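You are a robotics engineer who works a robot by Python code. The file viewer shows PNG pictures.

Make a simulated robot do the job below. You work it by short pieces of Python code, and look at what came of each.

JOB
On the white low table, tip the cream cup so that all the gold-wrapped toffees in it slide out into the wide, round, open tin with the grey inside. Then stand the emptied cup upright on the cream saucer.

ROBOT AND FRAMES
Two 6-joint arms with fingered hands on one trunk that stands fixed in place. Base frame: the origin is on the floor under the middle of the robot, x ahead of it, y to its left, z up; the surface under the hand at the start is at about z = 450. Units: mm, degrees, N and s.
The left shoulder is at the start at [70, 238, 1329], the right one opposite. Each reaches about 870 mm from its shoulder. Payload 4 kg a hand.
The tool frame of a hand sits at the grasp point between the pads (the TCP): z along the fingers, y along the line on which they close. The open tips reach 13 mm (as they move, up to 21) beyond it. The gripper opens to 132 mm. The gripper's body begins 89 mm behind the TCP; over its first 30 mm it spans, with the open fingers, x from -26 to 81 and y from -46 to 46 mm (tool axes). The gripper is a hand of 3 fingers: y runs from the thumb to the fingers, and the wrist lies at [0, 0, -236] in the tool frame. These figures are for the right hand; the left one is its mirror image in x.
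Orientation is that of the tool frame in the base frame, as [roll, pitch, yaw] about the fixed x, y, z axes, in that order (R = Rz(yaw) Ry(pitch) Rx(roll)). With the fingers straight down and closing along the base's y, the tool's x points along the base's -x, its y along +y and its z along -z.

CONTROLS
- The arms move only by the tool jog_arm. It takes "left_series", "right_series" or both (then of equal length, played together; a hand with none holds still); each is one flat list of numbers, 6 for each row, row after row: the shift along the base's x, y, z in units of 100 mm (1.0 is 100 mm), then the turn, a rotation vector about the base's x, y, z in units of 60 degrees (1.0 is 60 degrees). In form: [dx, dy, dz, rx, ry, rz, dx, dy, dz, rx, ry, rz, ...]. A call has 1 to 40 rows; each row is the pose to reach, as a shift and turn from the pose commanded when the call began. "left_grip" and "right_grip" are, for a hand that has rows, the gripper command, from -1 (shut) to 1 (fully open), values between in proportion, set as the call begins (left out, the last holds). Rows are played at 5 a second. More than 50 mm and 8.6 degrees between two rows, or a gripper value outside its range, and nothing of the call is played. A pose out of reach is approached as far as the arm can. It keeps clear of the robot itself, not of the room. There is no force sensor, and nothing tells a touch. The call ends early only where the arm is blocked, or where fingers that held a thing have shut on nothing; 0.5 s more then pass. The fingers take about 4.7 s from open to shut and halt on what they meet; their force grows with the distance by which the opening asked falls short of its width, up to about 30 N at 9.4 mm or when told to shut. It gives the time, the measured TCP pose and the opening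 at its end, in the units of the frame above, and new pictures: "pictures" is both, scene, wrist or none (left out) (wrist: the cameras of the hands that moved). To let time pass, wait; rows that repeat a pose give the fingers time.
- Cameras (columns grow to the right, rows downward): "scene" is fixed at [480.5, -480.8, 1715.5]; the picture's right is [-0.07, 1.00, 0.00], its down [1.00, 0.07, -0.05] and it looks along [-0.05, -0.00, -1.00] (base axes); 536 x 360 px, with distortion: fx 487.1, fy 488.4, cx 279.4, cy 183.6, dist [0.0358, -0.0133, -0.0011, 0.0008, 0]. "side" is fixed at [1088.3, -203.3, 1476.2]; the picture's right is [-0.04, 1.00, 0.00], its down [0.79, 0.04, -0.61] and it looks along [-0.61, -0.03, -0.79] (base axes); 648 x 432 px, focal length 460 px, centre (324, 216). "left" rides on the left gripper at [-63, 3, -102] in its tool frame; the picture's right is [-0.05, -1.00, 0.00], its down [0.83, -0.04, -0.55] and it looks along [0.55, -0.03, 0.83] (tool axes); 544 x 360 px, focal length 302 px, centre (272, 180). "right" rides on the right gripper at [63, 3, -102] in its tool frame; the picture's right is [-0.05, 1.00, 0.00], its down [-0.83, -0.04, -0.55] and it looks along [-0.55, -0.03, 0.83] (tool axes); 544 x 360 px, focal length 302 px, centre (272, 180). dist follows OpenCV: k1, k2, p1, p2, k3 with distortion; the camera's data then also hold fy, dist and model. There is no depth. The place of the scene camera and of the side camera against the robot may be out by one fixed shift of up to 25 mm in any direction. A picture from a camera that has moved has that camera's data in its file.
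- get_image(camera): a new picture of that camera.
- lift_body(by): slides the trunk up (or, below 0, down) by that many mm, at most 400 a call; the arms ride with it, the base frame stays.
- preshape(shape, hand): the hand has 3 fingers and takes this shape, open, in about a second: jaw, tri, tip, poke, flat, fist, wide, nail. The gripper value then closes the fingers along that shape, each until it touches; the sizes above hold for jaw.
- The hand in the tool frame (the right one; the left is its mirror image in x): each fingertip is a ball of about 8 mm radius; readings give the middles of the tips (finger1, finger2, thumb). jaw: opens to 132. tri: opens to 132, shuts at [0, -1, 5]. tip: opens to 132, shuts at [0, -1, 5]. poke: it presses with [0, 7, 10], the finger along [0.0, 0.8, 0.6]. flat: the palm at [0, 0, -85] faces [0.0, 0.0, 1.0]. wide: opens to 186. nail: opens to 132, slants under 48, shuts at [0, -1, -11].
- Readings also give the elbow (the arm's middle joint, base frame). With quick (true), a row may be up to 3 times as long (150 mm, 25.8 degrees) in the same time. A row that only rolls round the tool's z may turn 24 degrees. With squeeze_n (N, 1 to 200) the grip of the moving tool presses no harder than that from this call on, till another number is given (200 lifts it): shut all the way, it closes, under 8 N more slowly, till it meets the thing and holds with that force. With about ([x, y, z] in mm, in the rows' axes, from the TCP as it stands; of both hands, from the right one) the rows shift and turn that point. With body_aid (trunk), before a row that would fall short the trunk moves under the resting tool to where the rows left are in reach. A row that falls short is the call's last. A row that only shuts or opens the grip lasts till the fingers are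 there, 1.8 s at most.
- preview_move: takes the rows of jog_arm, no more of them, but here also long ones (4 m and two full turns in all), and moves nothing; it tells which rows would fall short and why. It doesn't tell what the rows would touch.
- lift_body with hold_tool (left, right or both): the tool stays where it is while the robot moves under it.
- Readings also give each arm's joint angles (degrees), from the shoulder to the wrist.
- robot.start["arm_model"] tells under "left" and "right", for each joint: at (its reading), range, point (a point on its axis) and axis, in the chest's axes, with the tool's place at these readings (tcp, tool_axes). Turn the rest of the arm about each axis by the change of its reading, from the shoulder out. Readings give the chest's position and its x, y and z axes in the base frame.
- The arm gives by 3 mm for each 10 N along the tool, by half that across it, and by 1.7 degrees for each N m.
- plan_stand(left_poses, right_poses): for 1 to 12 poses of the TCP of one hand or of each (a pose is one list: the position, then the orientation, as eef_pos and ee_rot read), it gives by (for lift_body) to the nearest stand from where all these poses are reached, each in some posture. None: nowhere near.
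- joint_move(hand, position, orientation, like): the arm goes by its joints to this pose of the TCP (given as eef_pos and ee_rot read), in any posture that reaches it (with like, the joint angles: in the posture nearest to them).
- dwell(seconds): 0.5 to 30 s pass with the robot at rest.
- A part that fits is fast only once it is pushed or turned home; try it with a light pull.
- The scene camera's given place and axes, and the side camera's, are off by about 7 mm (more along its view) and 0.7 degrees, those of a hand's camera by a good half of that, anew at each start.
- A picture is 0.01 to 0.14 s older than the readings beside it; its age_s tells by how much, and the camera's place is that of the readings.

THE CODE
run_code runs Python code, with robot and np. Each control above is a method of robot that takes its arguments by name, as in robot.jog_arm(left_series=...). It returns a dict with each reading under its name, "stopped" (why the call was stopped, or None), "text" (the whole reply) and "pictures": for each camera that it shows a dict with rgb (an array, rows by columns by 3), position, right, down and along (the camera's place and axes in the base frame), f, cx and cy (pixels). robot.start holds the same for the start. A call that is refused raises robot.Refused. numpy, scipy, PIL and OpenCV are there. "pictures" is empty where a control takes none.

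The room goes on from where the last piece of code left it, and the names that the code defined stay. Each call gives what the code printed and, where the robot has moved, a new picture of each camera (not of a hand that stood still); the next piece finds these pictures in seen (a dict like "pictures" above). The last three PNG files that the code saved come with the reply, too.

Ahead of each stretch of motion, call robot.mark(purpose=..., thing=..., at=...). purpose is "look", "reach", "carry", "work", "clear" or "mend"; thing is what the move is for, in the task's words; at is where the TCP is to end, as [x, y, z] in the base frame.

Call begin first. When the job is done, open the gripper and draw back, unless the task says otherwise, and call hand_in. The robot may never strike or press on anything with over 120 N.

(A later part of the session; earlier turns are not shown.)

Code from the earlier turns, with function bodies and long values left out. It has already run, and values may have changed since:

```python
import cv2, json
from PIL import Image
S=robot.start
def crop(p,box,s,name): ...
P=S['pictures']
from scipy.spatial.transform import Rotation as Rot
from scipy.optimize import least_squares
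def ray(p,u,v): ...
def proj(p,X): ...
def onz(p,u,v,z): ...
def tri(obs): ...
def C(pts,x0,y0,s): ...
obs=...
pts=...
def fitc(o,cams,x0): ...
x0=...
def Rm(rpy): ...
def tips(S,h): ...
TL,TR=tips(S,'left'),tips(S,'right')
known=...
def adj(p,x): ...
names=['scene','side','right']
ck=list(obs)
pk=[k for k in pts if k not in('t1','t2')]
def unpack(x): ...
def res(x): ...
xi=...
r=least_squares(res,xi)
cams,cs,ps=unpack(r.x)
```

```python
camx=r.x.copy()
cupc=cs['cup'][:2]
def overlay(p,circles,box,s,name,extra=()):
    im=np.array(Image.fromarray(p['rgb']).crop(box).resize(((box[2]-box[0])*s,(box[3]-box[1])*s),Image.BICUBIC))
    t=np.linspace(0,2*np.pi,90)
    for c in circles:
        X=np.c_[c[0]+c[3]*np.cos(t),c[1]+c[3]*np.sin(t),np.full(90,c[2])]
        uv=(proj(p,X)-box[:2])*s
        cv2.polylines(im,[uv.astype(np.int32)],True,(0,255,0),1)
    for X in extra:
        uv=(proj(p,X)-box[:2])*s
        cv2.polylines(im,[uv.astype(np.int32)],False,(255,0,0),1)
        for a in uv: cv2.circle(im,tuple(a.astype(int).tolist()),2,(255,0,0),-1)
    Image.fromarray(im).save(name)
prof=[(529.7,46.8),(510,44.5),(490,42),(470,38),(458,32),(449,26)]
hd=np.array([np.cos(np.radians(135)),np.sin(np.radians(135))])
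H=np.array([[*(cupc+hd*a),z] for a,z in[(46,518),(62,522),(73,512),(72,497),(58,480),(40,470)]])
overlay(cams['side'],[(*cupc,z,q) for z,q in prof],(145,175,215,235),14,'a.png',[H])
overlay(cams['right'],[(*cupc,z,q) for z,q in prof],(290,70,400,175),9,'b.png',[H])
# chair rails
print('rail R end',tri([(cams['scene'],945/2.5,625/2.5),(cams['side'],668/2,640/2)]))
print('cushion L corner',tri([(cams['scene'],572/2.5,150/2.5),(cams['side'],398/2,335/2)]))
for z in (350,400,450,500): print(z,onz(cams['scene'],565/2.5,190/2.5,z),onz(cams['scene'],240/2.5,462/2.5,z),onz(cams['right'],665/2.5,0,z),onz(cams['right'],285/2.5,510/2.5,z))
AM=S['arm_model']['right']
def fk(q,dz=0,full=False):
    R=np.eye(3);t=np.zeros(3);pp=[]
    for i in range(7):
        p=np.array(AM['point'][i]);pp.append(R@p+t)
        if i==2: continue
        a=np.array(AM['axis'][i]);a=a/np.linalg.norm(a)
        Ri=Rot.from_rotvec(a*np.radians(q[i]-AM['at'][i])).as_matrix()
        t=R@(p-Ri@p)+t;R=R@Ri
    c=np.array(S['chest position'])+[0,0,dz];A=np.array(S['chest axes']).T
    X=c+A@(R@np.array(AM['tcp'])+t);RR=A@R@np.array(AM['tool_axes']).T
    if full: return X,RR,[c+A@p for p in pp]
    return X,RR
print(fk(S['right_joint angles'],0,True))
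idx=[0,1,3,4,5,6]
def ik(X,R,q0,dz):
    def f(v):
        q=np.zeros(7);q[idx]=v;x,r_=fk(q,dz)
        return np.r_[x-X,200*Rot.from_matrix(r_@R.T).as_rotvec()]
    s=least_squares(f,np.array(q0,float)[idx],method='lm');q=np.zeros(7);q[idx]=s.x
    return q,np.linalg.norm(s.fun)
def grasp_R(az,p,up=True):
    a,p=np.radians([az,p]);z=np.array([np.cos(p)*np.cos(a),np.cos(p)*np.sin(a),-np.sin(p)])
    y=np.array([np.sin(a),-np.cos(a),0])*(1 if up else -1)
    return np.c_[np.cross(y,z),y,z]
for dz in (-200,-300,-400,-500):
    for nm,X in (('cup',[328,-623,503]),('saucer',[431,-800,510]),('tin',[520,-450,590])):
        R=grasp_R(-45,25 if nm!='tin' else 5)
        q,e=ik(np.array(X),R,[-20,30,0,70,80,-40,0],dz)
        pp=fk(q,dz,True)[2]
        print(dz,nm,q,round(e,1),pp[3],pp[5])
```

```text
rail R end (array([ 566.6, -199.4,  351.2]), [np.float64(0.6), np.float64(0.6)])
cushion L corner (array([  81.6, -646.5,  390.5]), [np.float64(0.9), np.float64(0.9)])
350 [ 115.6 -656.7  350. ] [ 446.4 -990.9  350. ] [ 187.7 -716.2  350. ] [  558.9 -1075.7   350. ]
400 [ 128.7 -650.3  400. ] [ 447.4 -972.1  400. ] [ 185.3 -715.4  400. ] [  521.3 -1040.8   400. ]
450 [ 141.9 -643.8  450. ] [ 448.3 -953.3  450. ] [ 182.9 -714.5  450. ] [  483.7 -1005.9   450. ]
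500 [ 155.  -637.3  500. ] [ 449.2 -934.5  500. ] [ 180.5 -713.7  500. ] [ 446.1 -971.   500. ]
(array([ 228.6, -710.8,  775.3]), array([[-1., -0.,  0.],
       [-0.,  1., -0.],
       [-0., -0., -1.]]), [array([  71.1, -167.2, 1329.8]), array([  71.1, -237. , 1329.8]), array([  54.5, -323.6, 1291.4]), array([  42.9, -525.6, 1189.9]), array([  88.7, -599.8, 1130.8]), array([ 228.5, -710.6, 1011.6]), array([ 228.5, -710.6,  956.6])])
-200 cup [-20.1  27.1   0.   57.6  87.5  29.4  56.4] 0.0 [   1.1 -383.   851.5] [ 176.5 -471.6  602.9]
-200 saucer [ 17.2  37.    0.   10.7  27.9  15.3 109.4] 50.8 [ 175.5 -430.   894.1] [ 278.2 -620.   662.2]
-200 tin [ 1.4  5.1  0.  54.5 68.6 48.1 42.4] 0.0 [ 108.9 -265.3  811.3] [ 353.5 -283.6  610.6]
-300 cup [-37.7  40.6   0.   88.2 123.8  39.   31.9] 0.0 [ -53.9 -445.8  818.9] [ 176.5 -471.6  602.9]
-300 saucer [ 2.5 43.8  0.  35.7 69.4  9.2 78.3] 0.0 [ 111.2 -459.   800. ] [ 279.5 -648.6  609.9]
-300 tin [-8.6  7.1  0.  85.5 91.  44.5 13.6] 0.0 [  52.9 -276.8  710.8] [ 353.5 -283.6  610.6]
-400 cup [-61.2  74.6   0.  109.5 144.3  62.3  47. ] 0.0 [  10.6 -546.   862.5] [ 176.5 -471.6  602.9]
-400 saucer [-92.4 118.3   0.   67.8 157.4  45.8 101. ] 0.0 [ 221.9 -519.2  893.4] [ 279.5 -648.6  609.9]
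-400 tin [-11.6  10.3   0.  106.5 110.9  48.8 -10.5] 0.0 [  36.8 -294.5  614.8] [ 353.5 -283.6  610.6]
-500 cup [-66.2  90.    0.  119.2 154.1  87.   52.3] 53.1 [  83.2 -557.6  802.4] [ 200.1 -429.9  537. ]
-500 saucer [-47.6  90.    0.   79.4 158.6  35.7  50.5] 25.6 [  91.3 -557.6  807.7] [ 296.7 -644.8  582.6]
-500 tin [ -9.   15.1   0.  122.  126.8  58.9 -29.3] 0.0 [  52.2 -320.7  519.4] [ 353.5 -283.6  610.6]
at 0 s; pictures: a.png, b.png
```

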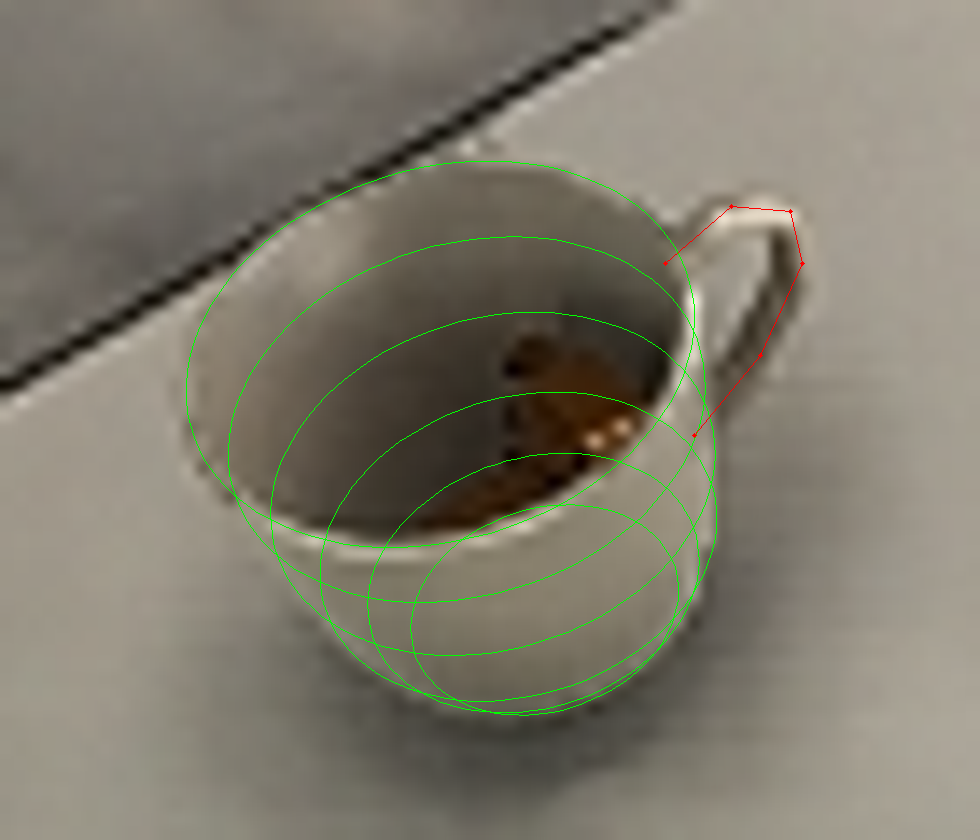

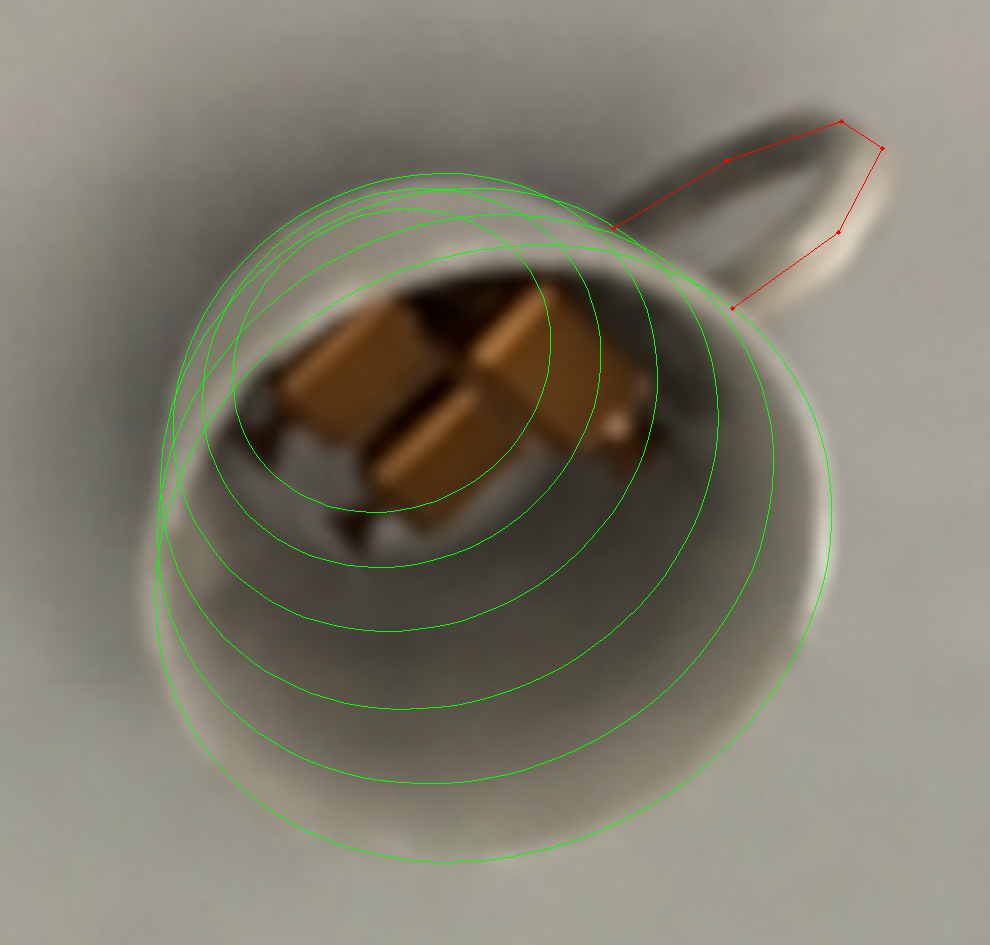

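```python
P0=20; ZT=449.0
def HR(az,p,roll): return grasp_R(az,p)@Rot.from_euler('z',roll,degrees=True).as_matrix()
Rg=HR(-45,P0,0); G=np.array([*cupc,501.0]); Xg=G-Rg[:,2]*8
t=np.linspace(0,2*np.pi,48,endpoint=False)
prof=[(530,48),(510,45),(490,42),(470,38),(458,31),(449,26)]
def ring(z,q): return np.c_[cupc[0]+q*np.cos(t),cupc[1]+q*np.sin(t),np.full(len(t),z)]
rimT=(ring(530,47)-Xg)@Rg; cupT=(np.vstack([ring(*a) for a in prof]+[H])-Xg)@Rg; axT=Rg.T@[0,0,1]
hand=[]
for s in np.linspace(0,1,8):
    for x_,sg in((0,-1),(12,1),(-12,1)): hand.append([x_,sg*(36+s*18),-90+102*s,16 if s<.9 else 10])
hand+=[[0,0,-115,46],[0,0,-160,45],[0,0,-200,50],[0,0,-236,65],[63,0,-102,25],[-45,0,-100,20]]
hand=np.array(hand,float); tin=cs['tin']
def clear(X,R):
    A=np.vstack([hand,np.c_[cupT,np.zeros(len(cupT))]]);W=X+A[:,:3]@R.T
    rr=np.linalg.norm(W[:,:2]-tin[:2],axis=1)-tin[3]; d=np.hypot(rr,np.maximum(W[:,2]-tin[2],0))-A[:,3]
    return round(d[:len(hand)].min()),round(d[len(hand):].min()),round((W[:,2]-A[:,3]-ZT)[:len(hand)].min())
AZ=-35
def pour_pose(phi):
    p=np.interp(phi,[0,40,140,165],[P0,P0,4,2]); R=HR(AZ,p,-phi)
    lip=R@lipT
    back=np.interp(phi,[0,60,100,140],[50,38,25,12]); z=np.interp(phi,[0,30,60,90,115,140,165],[632,603,578,562,552,545,545])
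    L=np.r_[tin[:2]-pd*back,z]
    return L-lip,R
a_=np.radians(-45+90-15); lipT=Rg.T@(np.array([cupc[0]+47*np.cos(a_),cupc[1]+47*np.sin(a_),530])-Xg)
v=(HR(AZ,8,-115)@axT)[:2]; pd=v/np.linalg.norm(v); print(pd)
for dz in(-280,-310):
    q=np.array([-30,35,0,80,110,39,32.])
    for nm,X in(('pre',Xg-Rg[:,2]*100+[0,0,25]),('g',Xg),('up',Xg+[0,0,80])):
        q,e=ik(X,Rg,q,dz);print(dz,nm,X,q,round(e,1))
    for phi in (0,30,60,90,105,120,140,160):
        X,R=pour_pose(phi);q,e=ik(X,R,q,dz);W=X+rimT@R.T
        print(phi,X,q,round(e,1),'tilt',round(np.degrees(np.arccos((R@axT)[2]))),clear(X,R),W[W[:,2].argmin()]-[*tin[:2],0])
    for az in(-45,-35,-25):
      for h in (8,60):
        R=HR(az,P0,0);X=np.r_[cs['well'][:2],501+h]-R[:,2]*8
        print('sauc',az,h,*ik(X,R,[0,40,0,40,80,20,70],dz))
```

```text
[0.2 1. ]
-280 pre [ 256.7 -551.4  562.9] [-53.3  35.7   0.  104.6 111.3  51.7  36.9] 0.0
-280 g [ 323.2 -617.9  503.7] [-33.5  33.7   0.   80.2 106.   38.4  42.3] 0.0
-280 up [ 323.2 -617.9  583.7] [-46.8  49.1   0.   99.8 125.9  50.5  35.9] 0.0
0 [ 487.9 -485.6  605.7] [-20.   25.    0.  101.4 133.5  39.8  -9.1] 0.0 tilt 0 (70, 29, 129) [  1.4 -71.3 632. ]
30 [ 491.  -492.9  602. ] [-19.3  25.7   0.   99.7 133.5  38.9 -38.1] 0.0 tilt 28 (53, 20, 114) [-12.8 -39.8 602.7]
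60 [ 501.7 -487.5  603.4] [-17.3  22.8   0.   96.9 125.6  37.  -64.1] 0.0 tilt 57 (35, 30, 96) [-12.3 -34.9 577.7]
90 [ 516.  -464.1  608.4] [-14.7  16.7   0.   94.  111.9  35.4 -88. ] 0.0 tilt 86 (34, 44, 94) [ -5.  -27.8 562. ]
105 [ 523.5 -448.3  608.8] [-13.2  13.2   0.   91.9 103.6  34.9 -98.8] 0.0 tilt 101 (38, 54, 95) [ -4.1 -23.  556. ]
120 [ 531.  -430.9  606.4] [ -11.5    9.6    0.    88.8   93.9   34.7 -108.1] 0.0 tilt 115 (42, 63, 98) [ -3.3 -18.2 550.6]
140 [ 540.4 -407.   598.8] [  -8.8    5.1    0.    83.    79.7   35.8 -118.3] 0.0 tilt 134 (17, 56, 84) [ 10.1 -12.9 544.3]
160 [ 548.8 -391.8  590.4] [  -6.3    2.7    0.    77.9   71.5   37.3 -132.2] 0.0 tilt 150 (2, 43, 62) [ 22.  -11.7 541.6]
sauc -45 8 [ 16.6  39.    0.   10.7  26.8  24.9 111.8] 0.3044058420488459
sauc -45 60 [-7.5 46.8  0.  49.2 98.1 15.9 56. ] 6.684255568356185e-13
sauc -35 8 [ 14.2  41.6   0.   10.7   6.4  29.3 129.5] 10.464545517473258
sauc -35 60 [ -6.3  48.3   0.   41.3  36.7  16.3 114.1] 2.9098124111700474e-13
sauc -25 8 [ 12.6  44.1   0.   10.7  -7.   34.6 139.7] 24.451588305387713
sauc -25 60 [  4.6  48.2   0.   21.9  -4.2  33.5 144.5] 2.379893380143263e-13
-310 pre [ 256.7 -551.4  562.9] [-58.3  42.3   0.  111.2 117.   57.4  36.2] 0.0
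-310 g [ 323.2 -617.9  503.7] [-38.3  38.4   0.   88.2 114.4  42.   37.8] 0.0
-310 up [ 323.2 -617.9  583.7] [-53.2  58.6   0.  106.  132.2  57.6  39.1] 0.0
0 [ 487.9 -485.6  605.7] [-21.4  28.4   0.  107.3 139.1  44.1 -12.4] 0.0 tilt 0 (70, 29, 129) [  1.4 -71.3 632. ]
30 [ 491.  -492.9  602. ] [-20.7  29.1   0.  105.6 139.2  43.3 -41.5] 0.0 tilt 28 (53, 20, 114) [-12.8 -39.8 602.7]
60 [ 501.7 -487.5  603.4] [-18.7  25.7   0.  103.  132.2  40.9 -69. ] 0.0 tilt 57 (35, 30, 96) [-12.3 -34.9 577.7]
90 [ 516.  -464.1  608.4] [-16.   18.8   0.  100.4 119.7  38.3 -95.2] 0.0 tilt 86 (34, 44, 94) [ -5.  -27.8 562. ]
105 [ 523.5 -448.3  608.8] [ -14.5   14.8    0.    98.4  111.9   36.9 -107.1] 0.0 tilt 101 (38, 54, 95) [ -4.1 -23.  556. ]
120 [ 531.  -430.9  606.4] [ -12.9   10.7    0.    95.6  102.5   35.7 -117.2] 0.0 tilt 115 (42, 63, 98) [ -3.3 -18.2 550.6]
140 [ 540.4 -407.   598.8] [ -10.5    5.7    0.    90.3   88.1   35.3 -127.9] 0.0 tilt 134 (17, 56, 84) [ 10.1 -12.9 544.3]
160 [ 548.8 -391.8  590.4] [  -8.4    3.     0.    85.7   79.3   35.9 -141.5] 0.0 tilt 150 (2, 43, 62) [ 22.  -11.7 541.6]
sauc -45 8 [-1.6 43.5  0.  40.  74.7 15.6 74.8] 1.9072873226225037e-13
sauc -45 60 [-14.3  51.8   0.   58.8 119.7  18.7  40.7] 3.960218020440763e-13
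sauc -35 8 [  2.2  44.8   0.   28.9  18.9  21.8 125.5] 5.72552876050443e-13
sauc -35 60 [-14.7  53.5   0.   52.5  65.   13.5  93.3] 5.288121696653326e-13
sauc -25 8 [ 12.6  45.9   0.   10.7  -8.9  37.5 142.5] 8.67782603250928
sauc -25 60 [ -9.6  53.5   0.   40.7  11.3  23.8 140.7] 2.9283332366447134e-13
at 0 s; pictures: none, as the robot has not moved
```

```python
AZ=-42
def pour_pose(phi):
    p=np.interp(phi,[0,40,140,165],[P0,P0,7,6]); R=HR(AZ,p,-phi)
    lip=R@lipT
    back=np.interp(phi,[0,60,100,140],[50,38,25,14]); z=np.interp(phi,[0,30,60,90,115,140,165],[636,610,580,562,552,549,558])
    return np.r_[tin[:2]-pd*back,z]-lip,R
v=(HR(AZ,8,-115)@axT)[:2]; pd=v/np.linalg.norm(v); print(pd)
dz=-315
q=np.array([-30,35,0,80,110,39,32.])
for nm,X in(('pre',Xg-Rg[:,2]*100+[0,0,25]),('g',Xg),('up',Xg+[20,20,80])):
    q,e=ik(X,Rg,q,dz);print(dz,nm,X,q,round(e,1),fk(q,dz,True)[2][3])
for phi in (0,30,60,90,105,120,140,160):
    X,R=pour_pose(phi);q,e=ik(X,R,q,dz);W=X+rimT@R.T
    print(phi,X,q,round(e,1),'tilt',round(np.degrees(np.arccos((R@axT)[2]))),clear(X,R),W[W[:,2].argmin()]-[*tin[:2],0])
for az in(-50,-55,-60,-65):
  for h in (8,60,90):
    R=HR(az,P0,0);X=np.r_[cs['well'][:2],501+h]-R[:,2]*8
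    print('sauc',az,h,*ik(X,R,[0,40,0,40,80,20,70],dz))
def rpy(R): return Rot.from_matrix(R).as_euler('xyz',degrees=True)
Rs=HR(-58,P0,0);Xs=np.r_[cs['well'][:2],508]-Rs[:,2]*8
poses=[(Xg,Rg),pour_pose(0),pour_pose(90),pour_pose(140),(Xs,Rs)]
print(robot.plan_stand(right_poses=[[*map(float,X),*map(float,rpy(R))] for X,R in poses])['text'])
Xpre=Xg-Rg[:,2]*80+[0,0,45]
qpre,e=ik(Xpre,Rg,[-50,40,0,100,110,50,32.],dz);print(Xpre,qpre)
q0=np.array(S['right_joint angles'])
for s in np.linspace(0,1,7): print(fk(q0+(qpre-q0)*s)[0])
```

```text
[0.3 1. ]
-315 pre [ 256.7 -551.4  562.9] [-59.2  43.6   0.  112.3 117.9  58.5  36.3] 0.0 [-113.1 -457.9  870. ]
-315 g [ 323.2 -617.9  503.7] [-39.1  39.3   0.   89.4 115.7  42.7  37.2] 0.0 [ -62.3 -439.9  803.3]
-315 up [ 343.2 -597.9  583.7] [-48.7  54.6   0.  108.2 133.8  57.3  31.1] 0.0 [ -48.6 -498.3  869.7]
0 [ 479.1 -478.8  609.7] [-19.5  22.6   0.  109.6 135.9  51.7 -14.8] 0.0 tilt 0 (74, 33, 133) [ -7.2 -70.9 636. ]
30 [ 481.3 -486.4  609. ] [-19.2  24.    0.  108.7 136.8  51.6 -44. ] 0.0 tilt 28 (59, 27, 121) [-17.6 -37.9 609.7]
60 [ 492.8 -482.5  605.4] [-17.   20.8   0.  105.2 130.7  48.7 -72. ] 0.0 tilt 57 (36, 32, 98) [-16.5 -33.2 579.7]
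90 [ 510.5 -461.7  608.4] [-13.8  14.4   0.  101.7 120.5  45.7 -99.9] 0.0 tilt 85 (34, 44, 94) [ -8.3 -27.  562. ]
105 [ 520.3 -447.6  608.8] [ -12.1   10.8    0.    99.5  114.3   44.3 -113. ] 0.0 tilt 100 (38, 53, 96) [ -7.  -22.6 556. ]
120 [ 530.  -432.3  607.2] [ -10.3    7.2    0.    96.6  107.3   42.9 -124.9] 0.0 tilt 114 (44, 62, 99) [  0.2 -20.3 551.2]
140 [ 542.3 -411.   603. ] [  -7.8    2.9    0.    92.    96.9   41.8 -139.1] 0.0 tilt 132 (25, 58, 94) [  7.8 -15.9 547.7]
160 [ 552.7 -397.1  602. ] [  -5.9    0.5    0.    89.4   92.5   41.7 -157.2] 0.0 tilt 147 (14, 50, 80) [ 25.6 -15.  551.3]
sauc -50 8 [ -2.5  43.2   0.   44.7 102.7  18.5  48.6] 4.76709845184685e-13
sauc -50 60 [-13.6  51.3   0.   61.9 133.5  24.5  27.9] 4.904010216428554e-13
sauc -50 90 [-19.5  57.2   0.   69.2 143.1  28.7  25.4] 4.919713170510475e-13
sauc -55 8 [ -0.9  41.9   0.   45.9 115.5  22.9  36.1] 5.024921969141481e-13
sauc -55 60 [-11.2  49.6   0.   62.7 139.7  30.   21. ] 1.8334492768243169e-13
sauc -55 90 [-16.5  55.1   0.   70.  148.1  34.2  19. ] 1.423431430220124e-13
sauc -60 8 [  1.4  40.4   0.   45.8 122.6  27.6  28.8] 5.054870520287702e-13
sauc -60 60 [ -8.3  47.7   0.   62.7 143.   35.2  16.5] 3.5156640414198446e-13
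sauc -60 90 [-13.   52.8   0.   70.  150.8  39.5  14.5] 4.080577774753968e-13
sauc -65 8 [  4.4  38.8   0.   44.7 126.2  32.3  24.7] 1.7364087949433014e-13
sauc -65 60 [ -4.9  45.7   0.   61.8 144.5  40.2  13.6] 2.871344830509112e-13
sauc -65 90 [ -9.1  50.4   0.   69.2 151.8  44.5  11.3] 3.046156012491551e-13
by: -400.0
[ 270.  -564.7  576.1] [-60.1  50.3   0.  113.5 123.2  61.6  37.7]
[ 228.6 -710.8  775.3]
[ 290.6 -667.6  756.7]
[ 336.  -621.8  763.1]
[ 358.8 -586.   788.3]
[ 355.8 -566.6  823.1]
[ 325.8 -562.2  858.7]
[ 270.  -564.7  891.1]
at 0 s; pictures: scene, side
```

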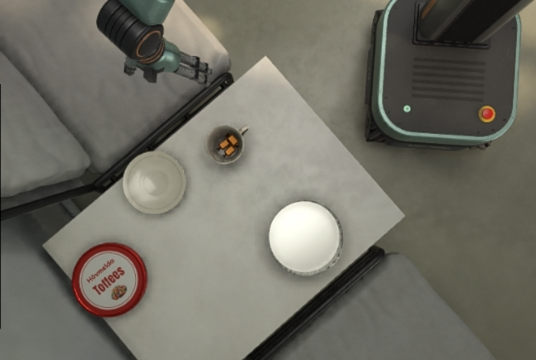

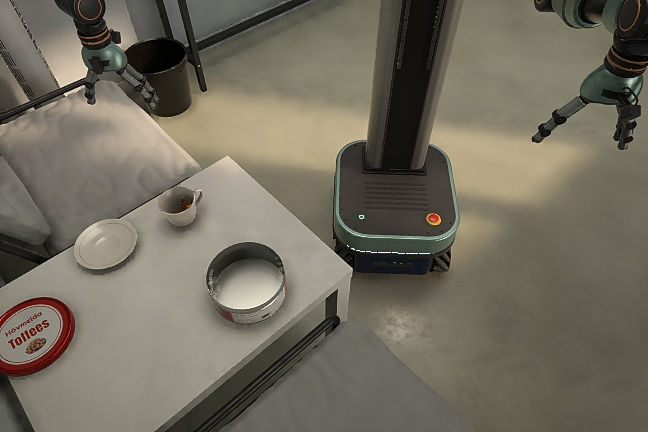

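```python
dz=-320
Xpre=Xg-Rg[:,2]*70+[0,0,12]
qpre,e=ik(Xpre,Rg,[-50,40,0,100,110,50,32.],dz);print(Xpre,qpre)
L=lambda a:[float(x) for x in a]
robot.mark(purpose='reach',thing='cream cup',at=L(Xg))
r1=robot.joint_move(hand='right',position=L(Xpre-[0,0,dz]),orientation=L(rpy(Rg)),like=L(qpre))
print(r1['text'])
mid={c:robot.get_image(camera=c)['pictures'][c] for c in('scene','side','right')}
if r1['stopped'] is None and np.abs(np.array(r1['right_joint angles'])-qpre).max()<12:
    r2=robot.lift_body(by=dz); print(r2['text'])
```

```text
[ 276.6 -571.4  539.7] [-53.4  42.6   0.  106.  118.3  54.   36.3]
t: 5.1
left_eef_pos: [432.4, 237.9, 883.6]
left_ee_rot: [179.9, -0.1, -180.0]
left_finger_gap: 131.7
left_shape: jaw
left_fingertips: [[-12.0, 73.8, 5.2], [11.3, 74.7, 4.6], [0.3, -75.3, 4.4]]
left_joint angles: [6.0, 0.0, 0.0, 109.1, -0.1, -115.2, 90.0]
left_elbow: [130.8, 239.5, 1013.5]
right_eef_pos: [277.0, -570.4, 858.9]
right_ee_rot: [179.9, -70.2, -45.0]
right_finger_gap: 131.7
right_shape: jaw
right_fingertips: [[12.0, 74.2, 5.0], [-12.5, 74.2, 5.6], [0.0, -75.0, 4.3]]
right_joint angles: [-53.3, 42.3, 0.0, 106.4, 118.3, 54.4, 35.8]
right_elbow: [-103.3, -455.3, 1162.4]
trunk travel left (down, up): [-775.0, 165.0]
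chest position: [-0.0, -1.4, 1330.4]
chest axes: [[1.0, 0.0, -0.0009], [0.0, 1.0, 0.0008], [0.0009, -0.0008, 1.0]]
t: 9.5
left_eef_pos: [432.7, 237.6, 564.0]
left_ee_rot: [179.9, -0.1, -180.0]
left_finger_gap: 131.7
left_shape: jaw
left_fingertips: [[-12.0, 73.8, 5.2], [11.3, 74.7, 4.6], [0.3, -75.3, 4.4]]
left_joint angles: [6.1, 0.0, 0.0, 109.0, 0.0, -115.1, 90.0]
left_elbow: [137.9, 237.7, 692.6]
right_eef_pos: [275.5, -570.3, 540.3]
right_ee_rot: [179.9, -70.0, -45.1]
right_finger_gap: 131.7
right_shape: jaw
right_fingertips: [[12.0, 74.2, 5.0], [-12.5, 74.2, 5.6], [0.0, -75.0, 4.3]]
right_joint angles: [-53.6, 42.6, 0.0, 106.6, 118.6, 54.4, 35.9]
right_elbow: [-103.3, -455.3, 846.7]
trunk travel left (down, up): [-455.0, 485.0]
chest position: [-0.7, -0.9, 1009.1]
chest axes: [[1.0, 0.0, -0.0008], [0.0, 1.0, 0.0008], [0.0008, -0.0008, 1.0]]
at 9 s; pictures: scene, right, left, side
```

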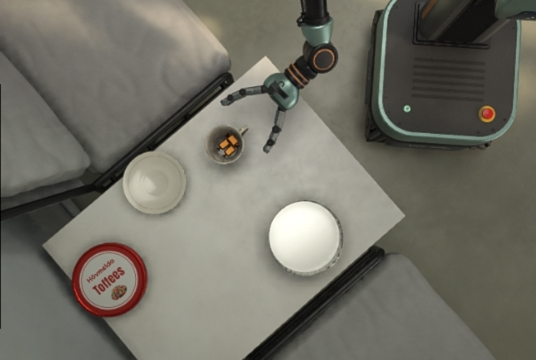

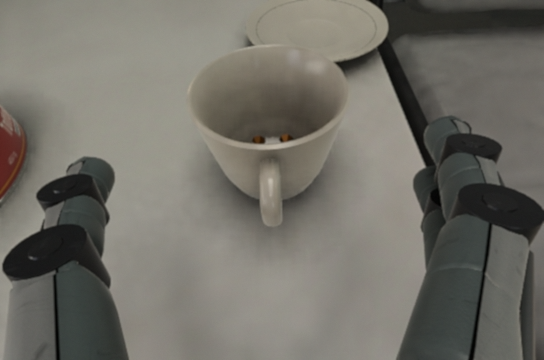

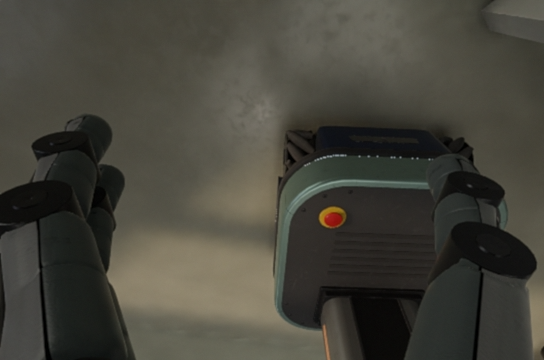

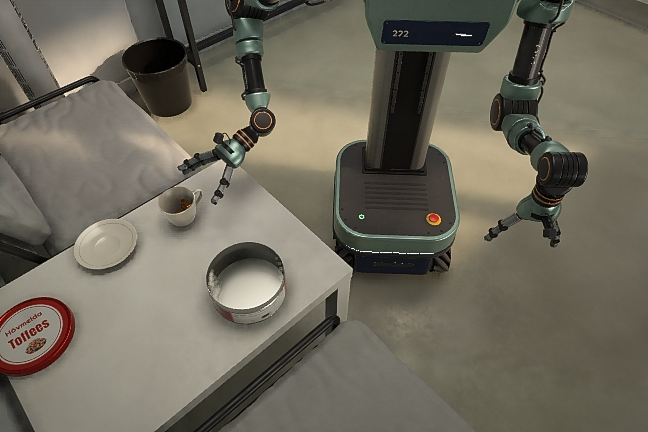

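```python
pre=dict(seen)
crop(pre['right'],(170,0,400,240),5,'a.png')
crop(mid['right'],(0,0,544,360),3,'b.png')
a=Image.fromarray(pre['scene']['rgb']).crop((200,70,310,180)).resize((880,880),Image.BICUBIC)
b=Image.fromarray(pre['side']['rgb']).crop((150,125,260,235)).resize((880,880),Image.BICUBIC)
Image.fromarray(np.hstack([a,b])).save('c.png')
```

```text
at 9 s; pictures: a.png, b.png, c.png
```

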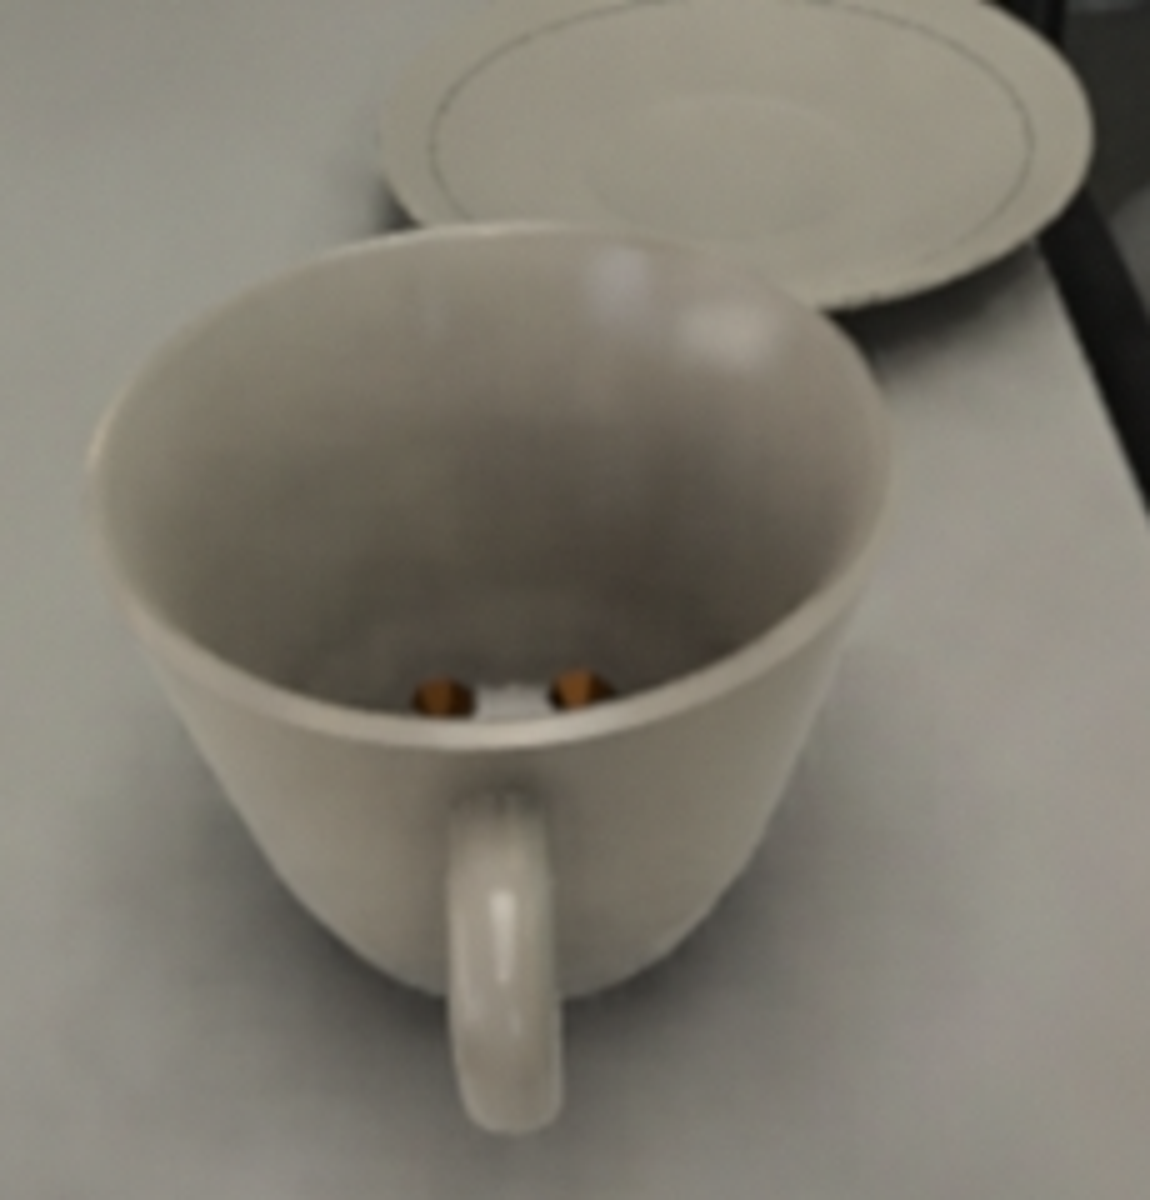

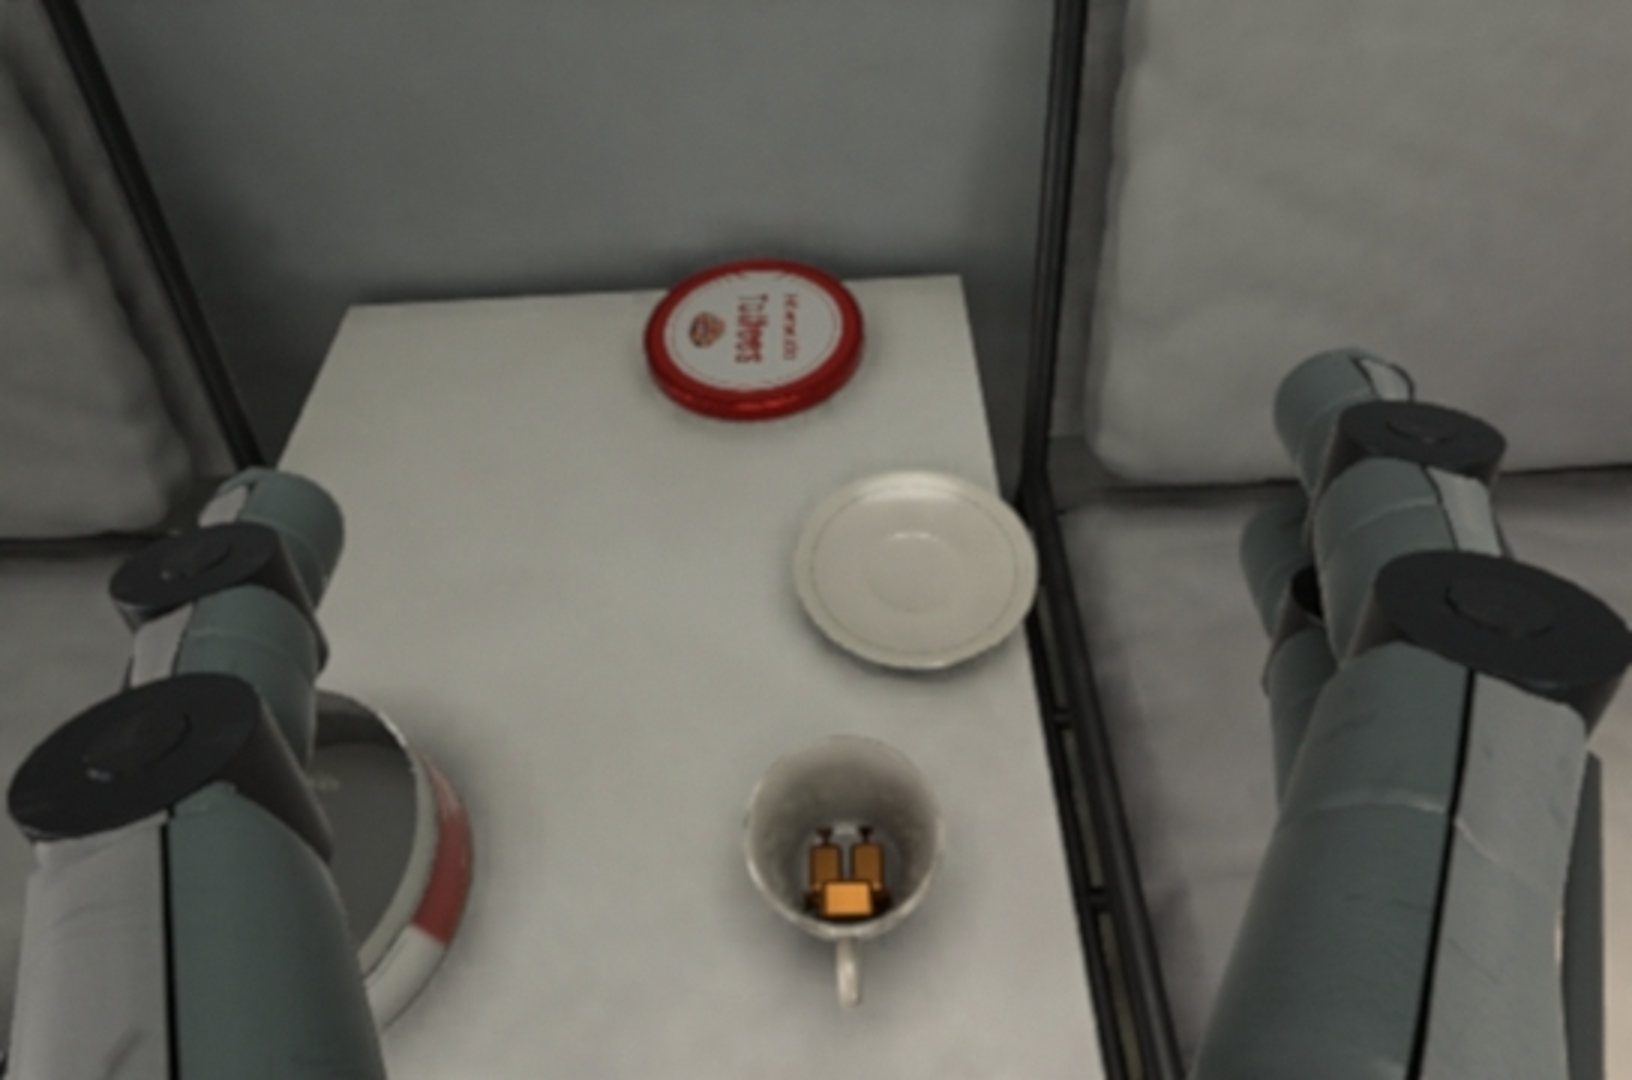

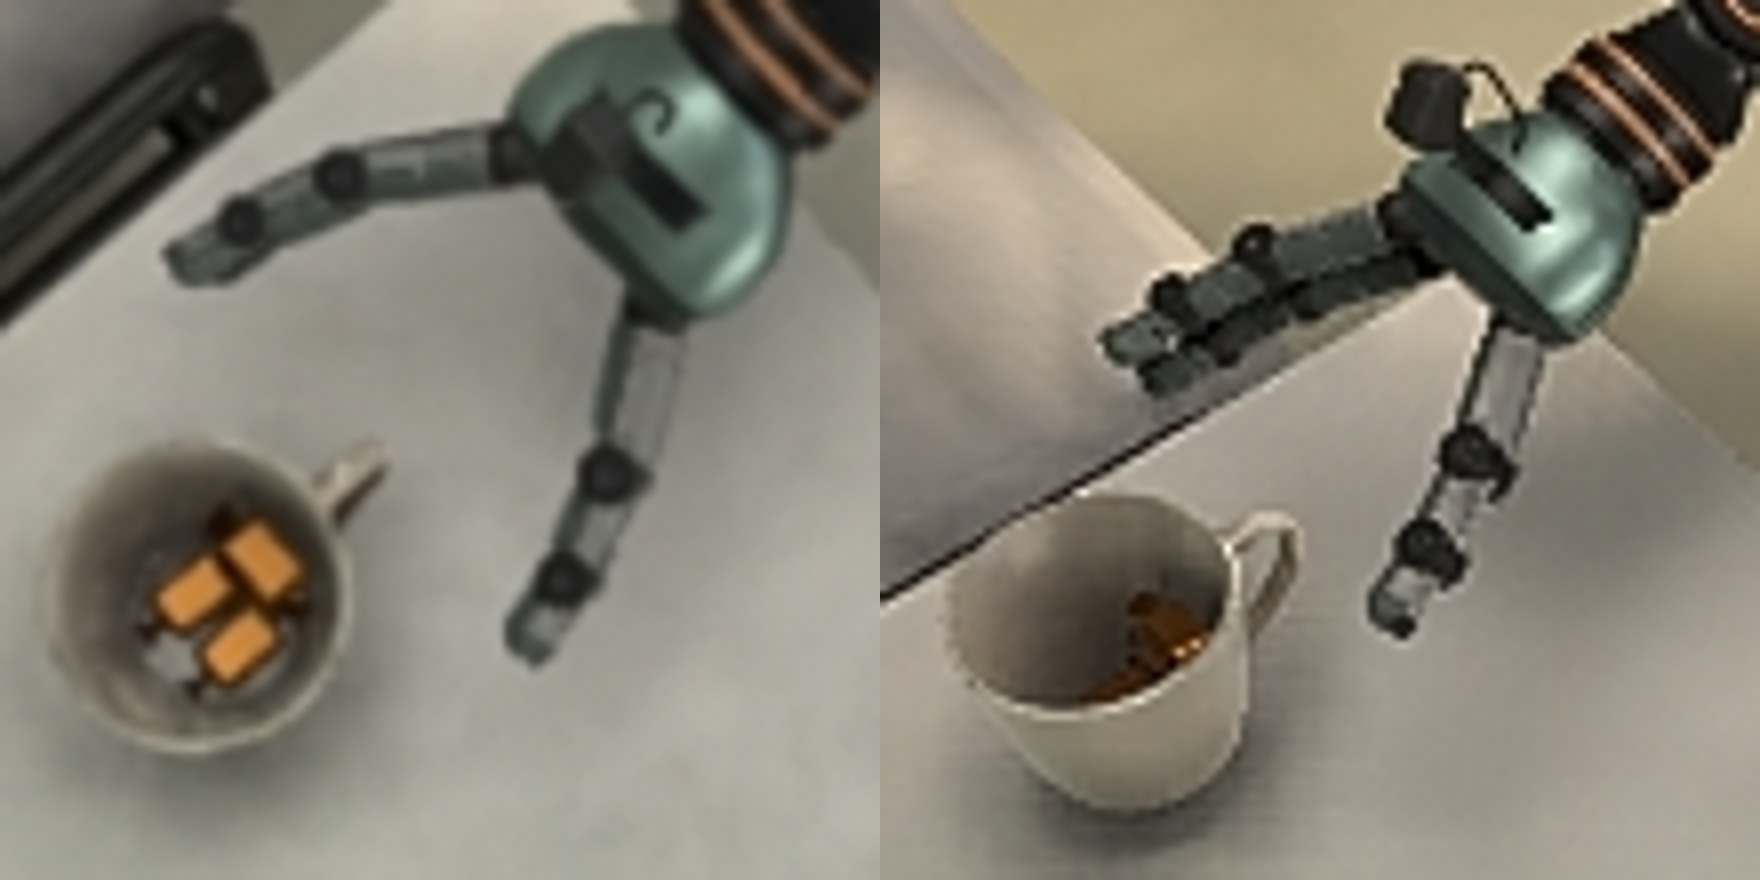

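```python
obs['cup']['pre']=C([(530,221),(320,258),(170,345),(88,470),(125,615),(270,715),(480,749),(690,712),(840,600),(897,460),(850,340),(720,255)],170,0,5)
obs['cup']['mid']=C([(845,735),(743,840),(845,941),(945,835),(775,910),(915,908)],0,0,3)
obs['cup']['right']=C([(540,290),(395,330),(272,435),(203,590),(245,735),(368,828),(520,848),(684,790),(797,663),(825,540),(778,390),(664,312)],280,60,8)
obs['saucer']['pre']=C([(378,140),(420,225),(850,308),(1000,256),(1095,135),(1060,55),(985,2)],170,0,5)
obs['saucer']['mid']=C([(910,471),(793,568),(920,669),(1039,570),(1005,637),(830,638)],0,0,3)
obs['well']['pre']=C([(730,94),(590,175),(862,165),(640,225),(820,222)],170,0,5)
obs['well']['mid']=C([(910,533),(864,572),(912,613),(962,572)],0,0,3)
obs['tin']['mid']=C([(330,692),(385,718),(418,780),(415,880),(375,962)],0,0,3)
pts['cC']['mid']=(961/3,275/3); pts['lidlogo']['mid']=(707/3,330/3)
pts['cD']={'mid':(350/3,306/3),'right':(737/2.5,873/2.5)}
pk=['cA','cB','cC','cD','lidlogo']
T2=tips(r2,'right')
known+=[('scene',T2[2],(200+532/8,70+635/8)),('scene',T2[0],(200+192/8,70+258/8)),('side',T2[2],(150+(1395-880)/8,125+610/8)),('side',T2[0],(150+(1127-880)/8,125+342/8)),('side',T2[1],(150+(1163-880)/8,125+375/8))]
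HP={'right':P['right'],'mid':mid['right'],'pre':pre['right']}
def adjh(p,x):
    M=np.c_[p['right'],p['down'],p['along']]
    return adj(p,np.r_[M@x[:3],M@x[3:6]])
def unpack(x):
    cams={}
    for i,n in enumerate(names[:2]):
        d=x[3+6*i:9+6*i].copy(); d[:3]+=x[:3]; cams[n]=adj(P[n],d)
    for n,p in HP.items(): cams[n]=adjh(p,x[15:21])
    o=21; cs={k:x[o+4*i:o+4*i+4] for i,k in enumerate(ck)}; o+=4*len(ck)
    return cams,cs,{k:x[o+3*i:o+3*i+3] for i,k in enumerate(pk)}
def res2(x):
    ps=unpack(x)[2]; return np.r_[res(x),ps['cA'][2]-ps['cD'][2]]
allc={**P,**HP}
xi=np.r_[camx[:15],np.zeros(6),np.concatenate([cs[k] for k in ck]),np.concatenate([tri([(allc[c],*uv) for c,uv in pts[k].items()])[0] for k in pk])]
r=least_squares(res2,xi,loss='soft_l1'); cams,cs,ps=unpack(r.x); camx=r.x.copy()
print(r.x[:21],np.std(r.fun)); print(cs);print(ps)
cupc=cs['cup'][:2]; zr=cs['cup'][2]
prof=[(zr,cs['cup'][3]),(510,45),(490,42),(470,37),(458,31),(450,26)]
H=np.array([[*(cupc+hd*a),z] for a,z in[(46,518),(62,522),(73,512),(72,497),(58,480),(40,470)]])
overlay(cams['pre'],[(*cupc,z,q) for z,q in prof]+[cs['saucer'],cs['well']],(170,0,400,240),4,'a.png',[H])
```

```text
[ -7.5   0.2 -10.2   0.5   0.4  -1.2   0.   -0.1   0.3  -1.7  -0.4  -0.2
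   0.   -0.1  -0.1   3.1  -2.9  -5.2   0.1  -0.1  -0.2] 0.8099771158919002
{'cup': array([ 327.3, -624.6,  530.4,   47.5]), 'saucer': array([ 429.9, -800.9,  469.6,   79.4]), 'tin': array([ 537.4, -411.5,  521.5,   91.5]), 'tinbot': array([ 538.8, -412.6,  453.3,   89.7]), 'well': array([ 430.6, -800.8,  457.6,   32.3])}
{'cA': array([  81.4, -544. ,  448.7]), 'cB': array([ 467.4, -156.7,  448.6]), 'cC': array([  611.4, -1075. ,   448.7]), 'cD': array([1000. , -687.1,  448.8]), 'lidlogo': array([ 711.6, -865.3,  467.2])}
at 9 s; pictures: a.png
```

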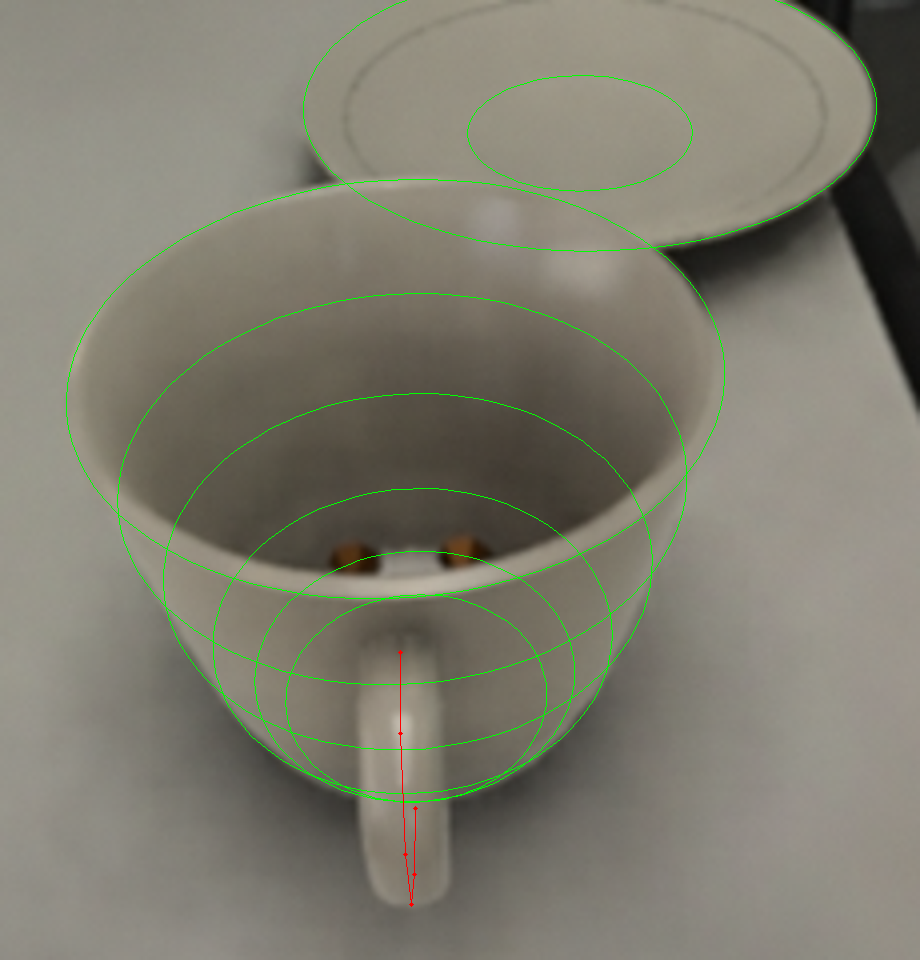

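```python
cmdX,cmdR=(Xpre+np.array(r2['right_eef_pos']))/2,Rg.copy()
def rows(poses):
    out=[];pX,pR=cmdX,cmdR
    for X,R in poses:
        assert np.linalg.norm(X-pX)<50 and np.degrees(Rot.from_matrix(R@pR.T).magnitude())<8.6,(X,pX)
        out+=L((X-cmdX)/100)+L(np.degrees(Rot.from_matrix(R@cmdR.T).as_rotvec())/60); pX,pR=X,R
    return out
def show(r):
    print('t',r['t'],'stopped',r['stopped'])
    for k in r:
        if k.startswith('right') or k=='chest position': print(k,r[k])
def go(poses,**kw):
    global cmdX,cmdR
    r=robot.jog_arm(right_series=rows(poses),**kw); cmdX,cmdR=poses[-1]; show(r); print('cmd',cmdX,rpy(cmdR)); return r
ss=lambda s:s*s*(3-2*s)
G=np.array([*cupc,502.0]); Xg=G-Rg[:,2]*6
path=[(cmdX+(Xg-cmdX)*ss(s),Rg) for s in np.linspace(0,1,7)[1:]]
robot.mark(purpose='reach',thing='cream cup',at=L(Xg))
r3=go(path,right_grip=0.7,pictures='wrist')
if r3['stopped'] is None and np.linalg.norm(np.array(r3['right_eef_pos'])-Xg)<4:
    r4=go([(Xg,Rg)],right_grip=-1,squeeze_n=24)
Image.fromarray(r3['pictures']['right']['rgb']).save('a.png')
```

```text
t 11.1 stopped None
right_eef_pos [323.3, -620.4, 502.3]
right_ee_rot [179.9, -70.0, -45.1]
right_finger_gap 110.7
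right_shape jaw
right_fingertips [[11.8, 62.9, 6.0], [-12.4, 63.7, 6.1], [-0.5, -64.0, 4.3]]
right_joint angles [-39.6, 40.2, 0.0, 90.2, 116.9, 43.3, 36.9]
right_elbow [-63.9, -443.5, 802.7]
right joints allow a turn about the tool's z of [130.0, -210.0]
chest position [-0.4, -1.0, 1009.1]
cmd [ 323.3 -620.6  504.1] [180. -70. -45.]
t 13.3 stopped None
right_eef_pos [323.2, -620.3, 502.1]
right_ee_rot [179.9, -70.0, -45.1]
right_finger_gap 78.0
right_shape jaw
right_fingertips [[11.7, 47.7, 5.5], [-11.8, 45.4, 5.0], [-0.1, -50.1, 4.3]]
right_joint angles [-39.6, 40.3, 0.0, 90.2, 117.0, 43.3, 36.8]
right_elbow [-63.9, -443.5, 802.7]
right joints allow a turn about the tool's z of [130.0, -210.0]
chest position [-0.4, -1.1, 1009.0]
cmd [ 323.3 -620.6  504.1] [180. -70. -45.]
at 13 s; pictures: scene, right, side, a.png
```

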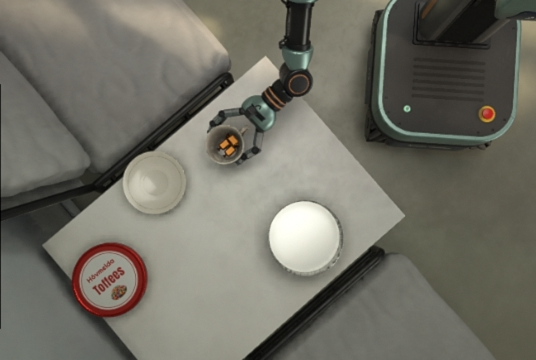

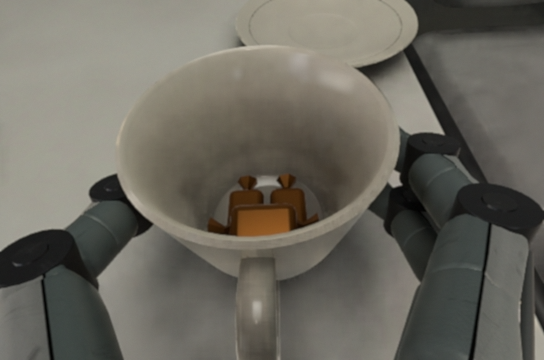

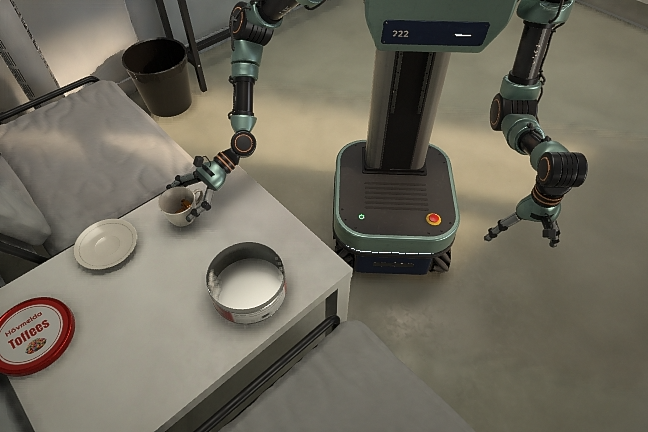

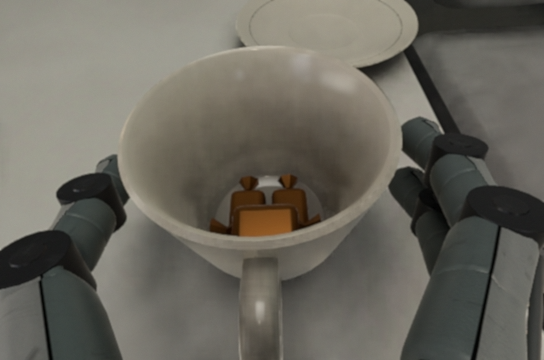

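```python
grip_pic=seen['right']
Xm=np.array(r4['right_eef_pos']); cmdX=Xm.copy()   # track in measured terms from here
Xg=Xm.copy(); tin=cs['tin']
prof=[(530.4,47.5),(510,44),(490,41),(470,36),(458,31),(449,26)]
rimT=(ring(530.4,47.5)-Xg)@Rg; cupT=(np.vstack([ring(*a) for a in prof]+[H])-Xg)@Rg
lipT=Rg.T@(np.array([cupc[0]+47*np.cos(a_),cupc[1]+47*np.sin(a_),530])-Xg)
X0,R0=pour_pose(0)
from scipy.spatial.transform import Slerp
def bez(Ps,s):
    Ps=[np.array(p,float) for p in Ps]
    while len(Ps)>1: Ps=[a+(b-a)*s for a,b in zip(Ps,Ps[1:])]
    return Ps[0]
def sl(Ra,Rb,s): return Rot.from_rotvec(Rot.from_matrix(Rb@Ra.T).as_rotvec()*s).as_matrix()@Ra
ctrl=[Xg,Xg+[0,0,90],X0+[-80,-72,8],X0]
carry=[(bez(ctrl,ss(s)),sl(Rg,R0,ss(s))) for s in np.linspace(0,1,15)[1:]]
for X,R in carry: print(X,clear(X,R))
print(robot.preview_move(right_series=rows(carry+[pour_pose(p) for p in np.arange(7,148,7)]))['text'])
robot.mark(purpose='carry',thing='cream cup',at=L(X0))
Xl=Xg+[5,5,40]
r5=go([(bez([Xg,Xg+[0,0,25],Xl],s),Rg) for s in (.1,.35,.68,1)])
```

```text
[ 323.2 -620.3  506. ] (140, 161, 29)
[ 323.9 -619.7  516.5] (139, 161, 39)
[ 326.2 -617.6  531.3] (137, 161, 54)
[ 331.6 -612.8  548.1] (132, 156, 71)
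[ 340.7 -604.6  564.8] (124, 147, 88)
[ 354.  -592.8  579.8] (113, 133, 103)
[ 371.1 -577.6  591.9] (101, 114, 115)
[ 390.8 -559.9  600.6] (88, 93, 124)
[ 411.8 -541.1  606.1] (77, 70, 129)
[ 432.4 -522.6  608.8] (73, 49, 132)
[ 450.9 -506.   609.5] (74, 37, 132)
[ 465.7 -492.7  609.1] (79, 35, 132)
[ 475.4 -484.   608.4] (74, 34, 131)
[ 478.9 -480.8  608.1] (72, 34, 131)
every row is in reach
right fingertips at the last pose, as now bent (base frame): [[583.0, -380.0, 621.0], [574.0, -393.0, 639.0], [519.0, -441.0, 578.0]]
t 14.5 stopped None
right_eef_pos [327.6, -615.5, 544.1]
right_ee_rot [179.9, -69.9, -45.1]
right_finger_gap 77.9
right_shape jaw
right_fingertips [[11.7, 47.7, 5.5], [-11.8, 45.4, 5.0], [-0.1, -50.1, 4.3]]
right_joint angles [-45.8, 48.6, 0.0, 100.3, 126.8, 50.6, 34.0]
right_elbow [-61.7, -478.4, 839.4]
right joints allow a turn about the tool's z of [130.0, -200.0]
chest position [-0.3, -1.4, 1009.0]
cmd [ 328.2 -615.3  542.1] [180. -70. -45.]
at 14 s; pictures: scene, right, side
```

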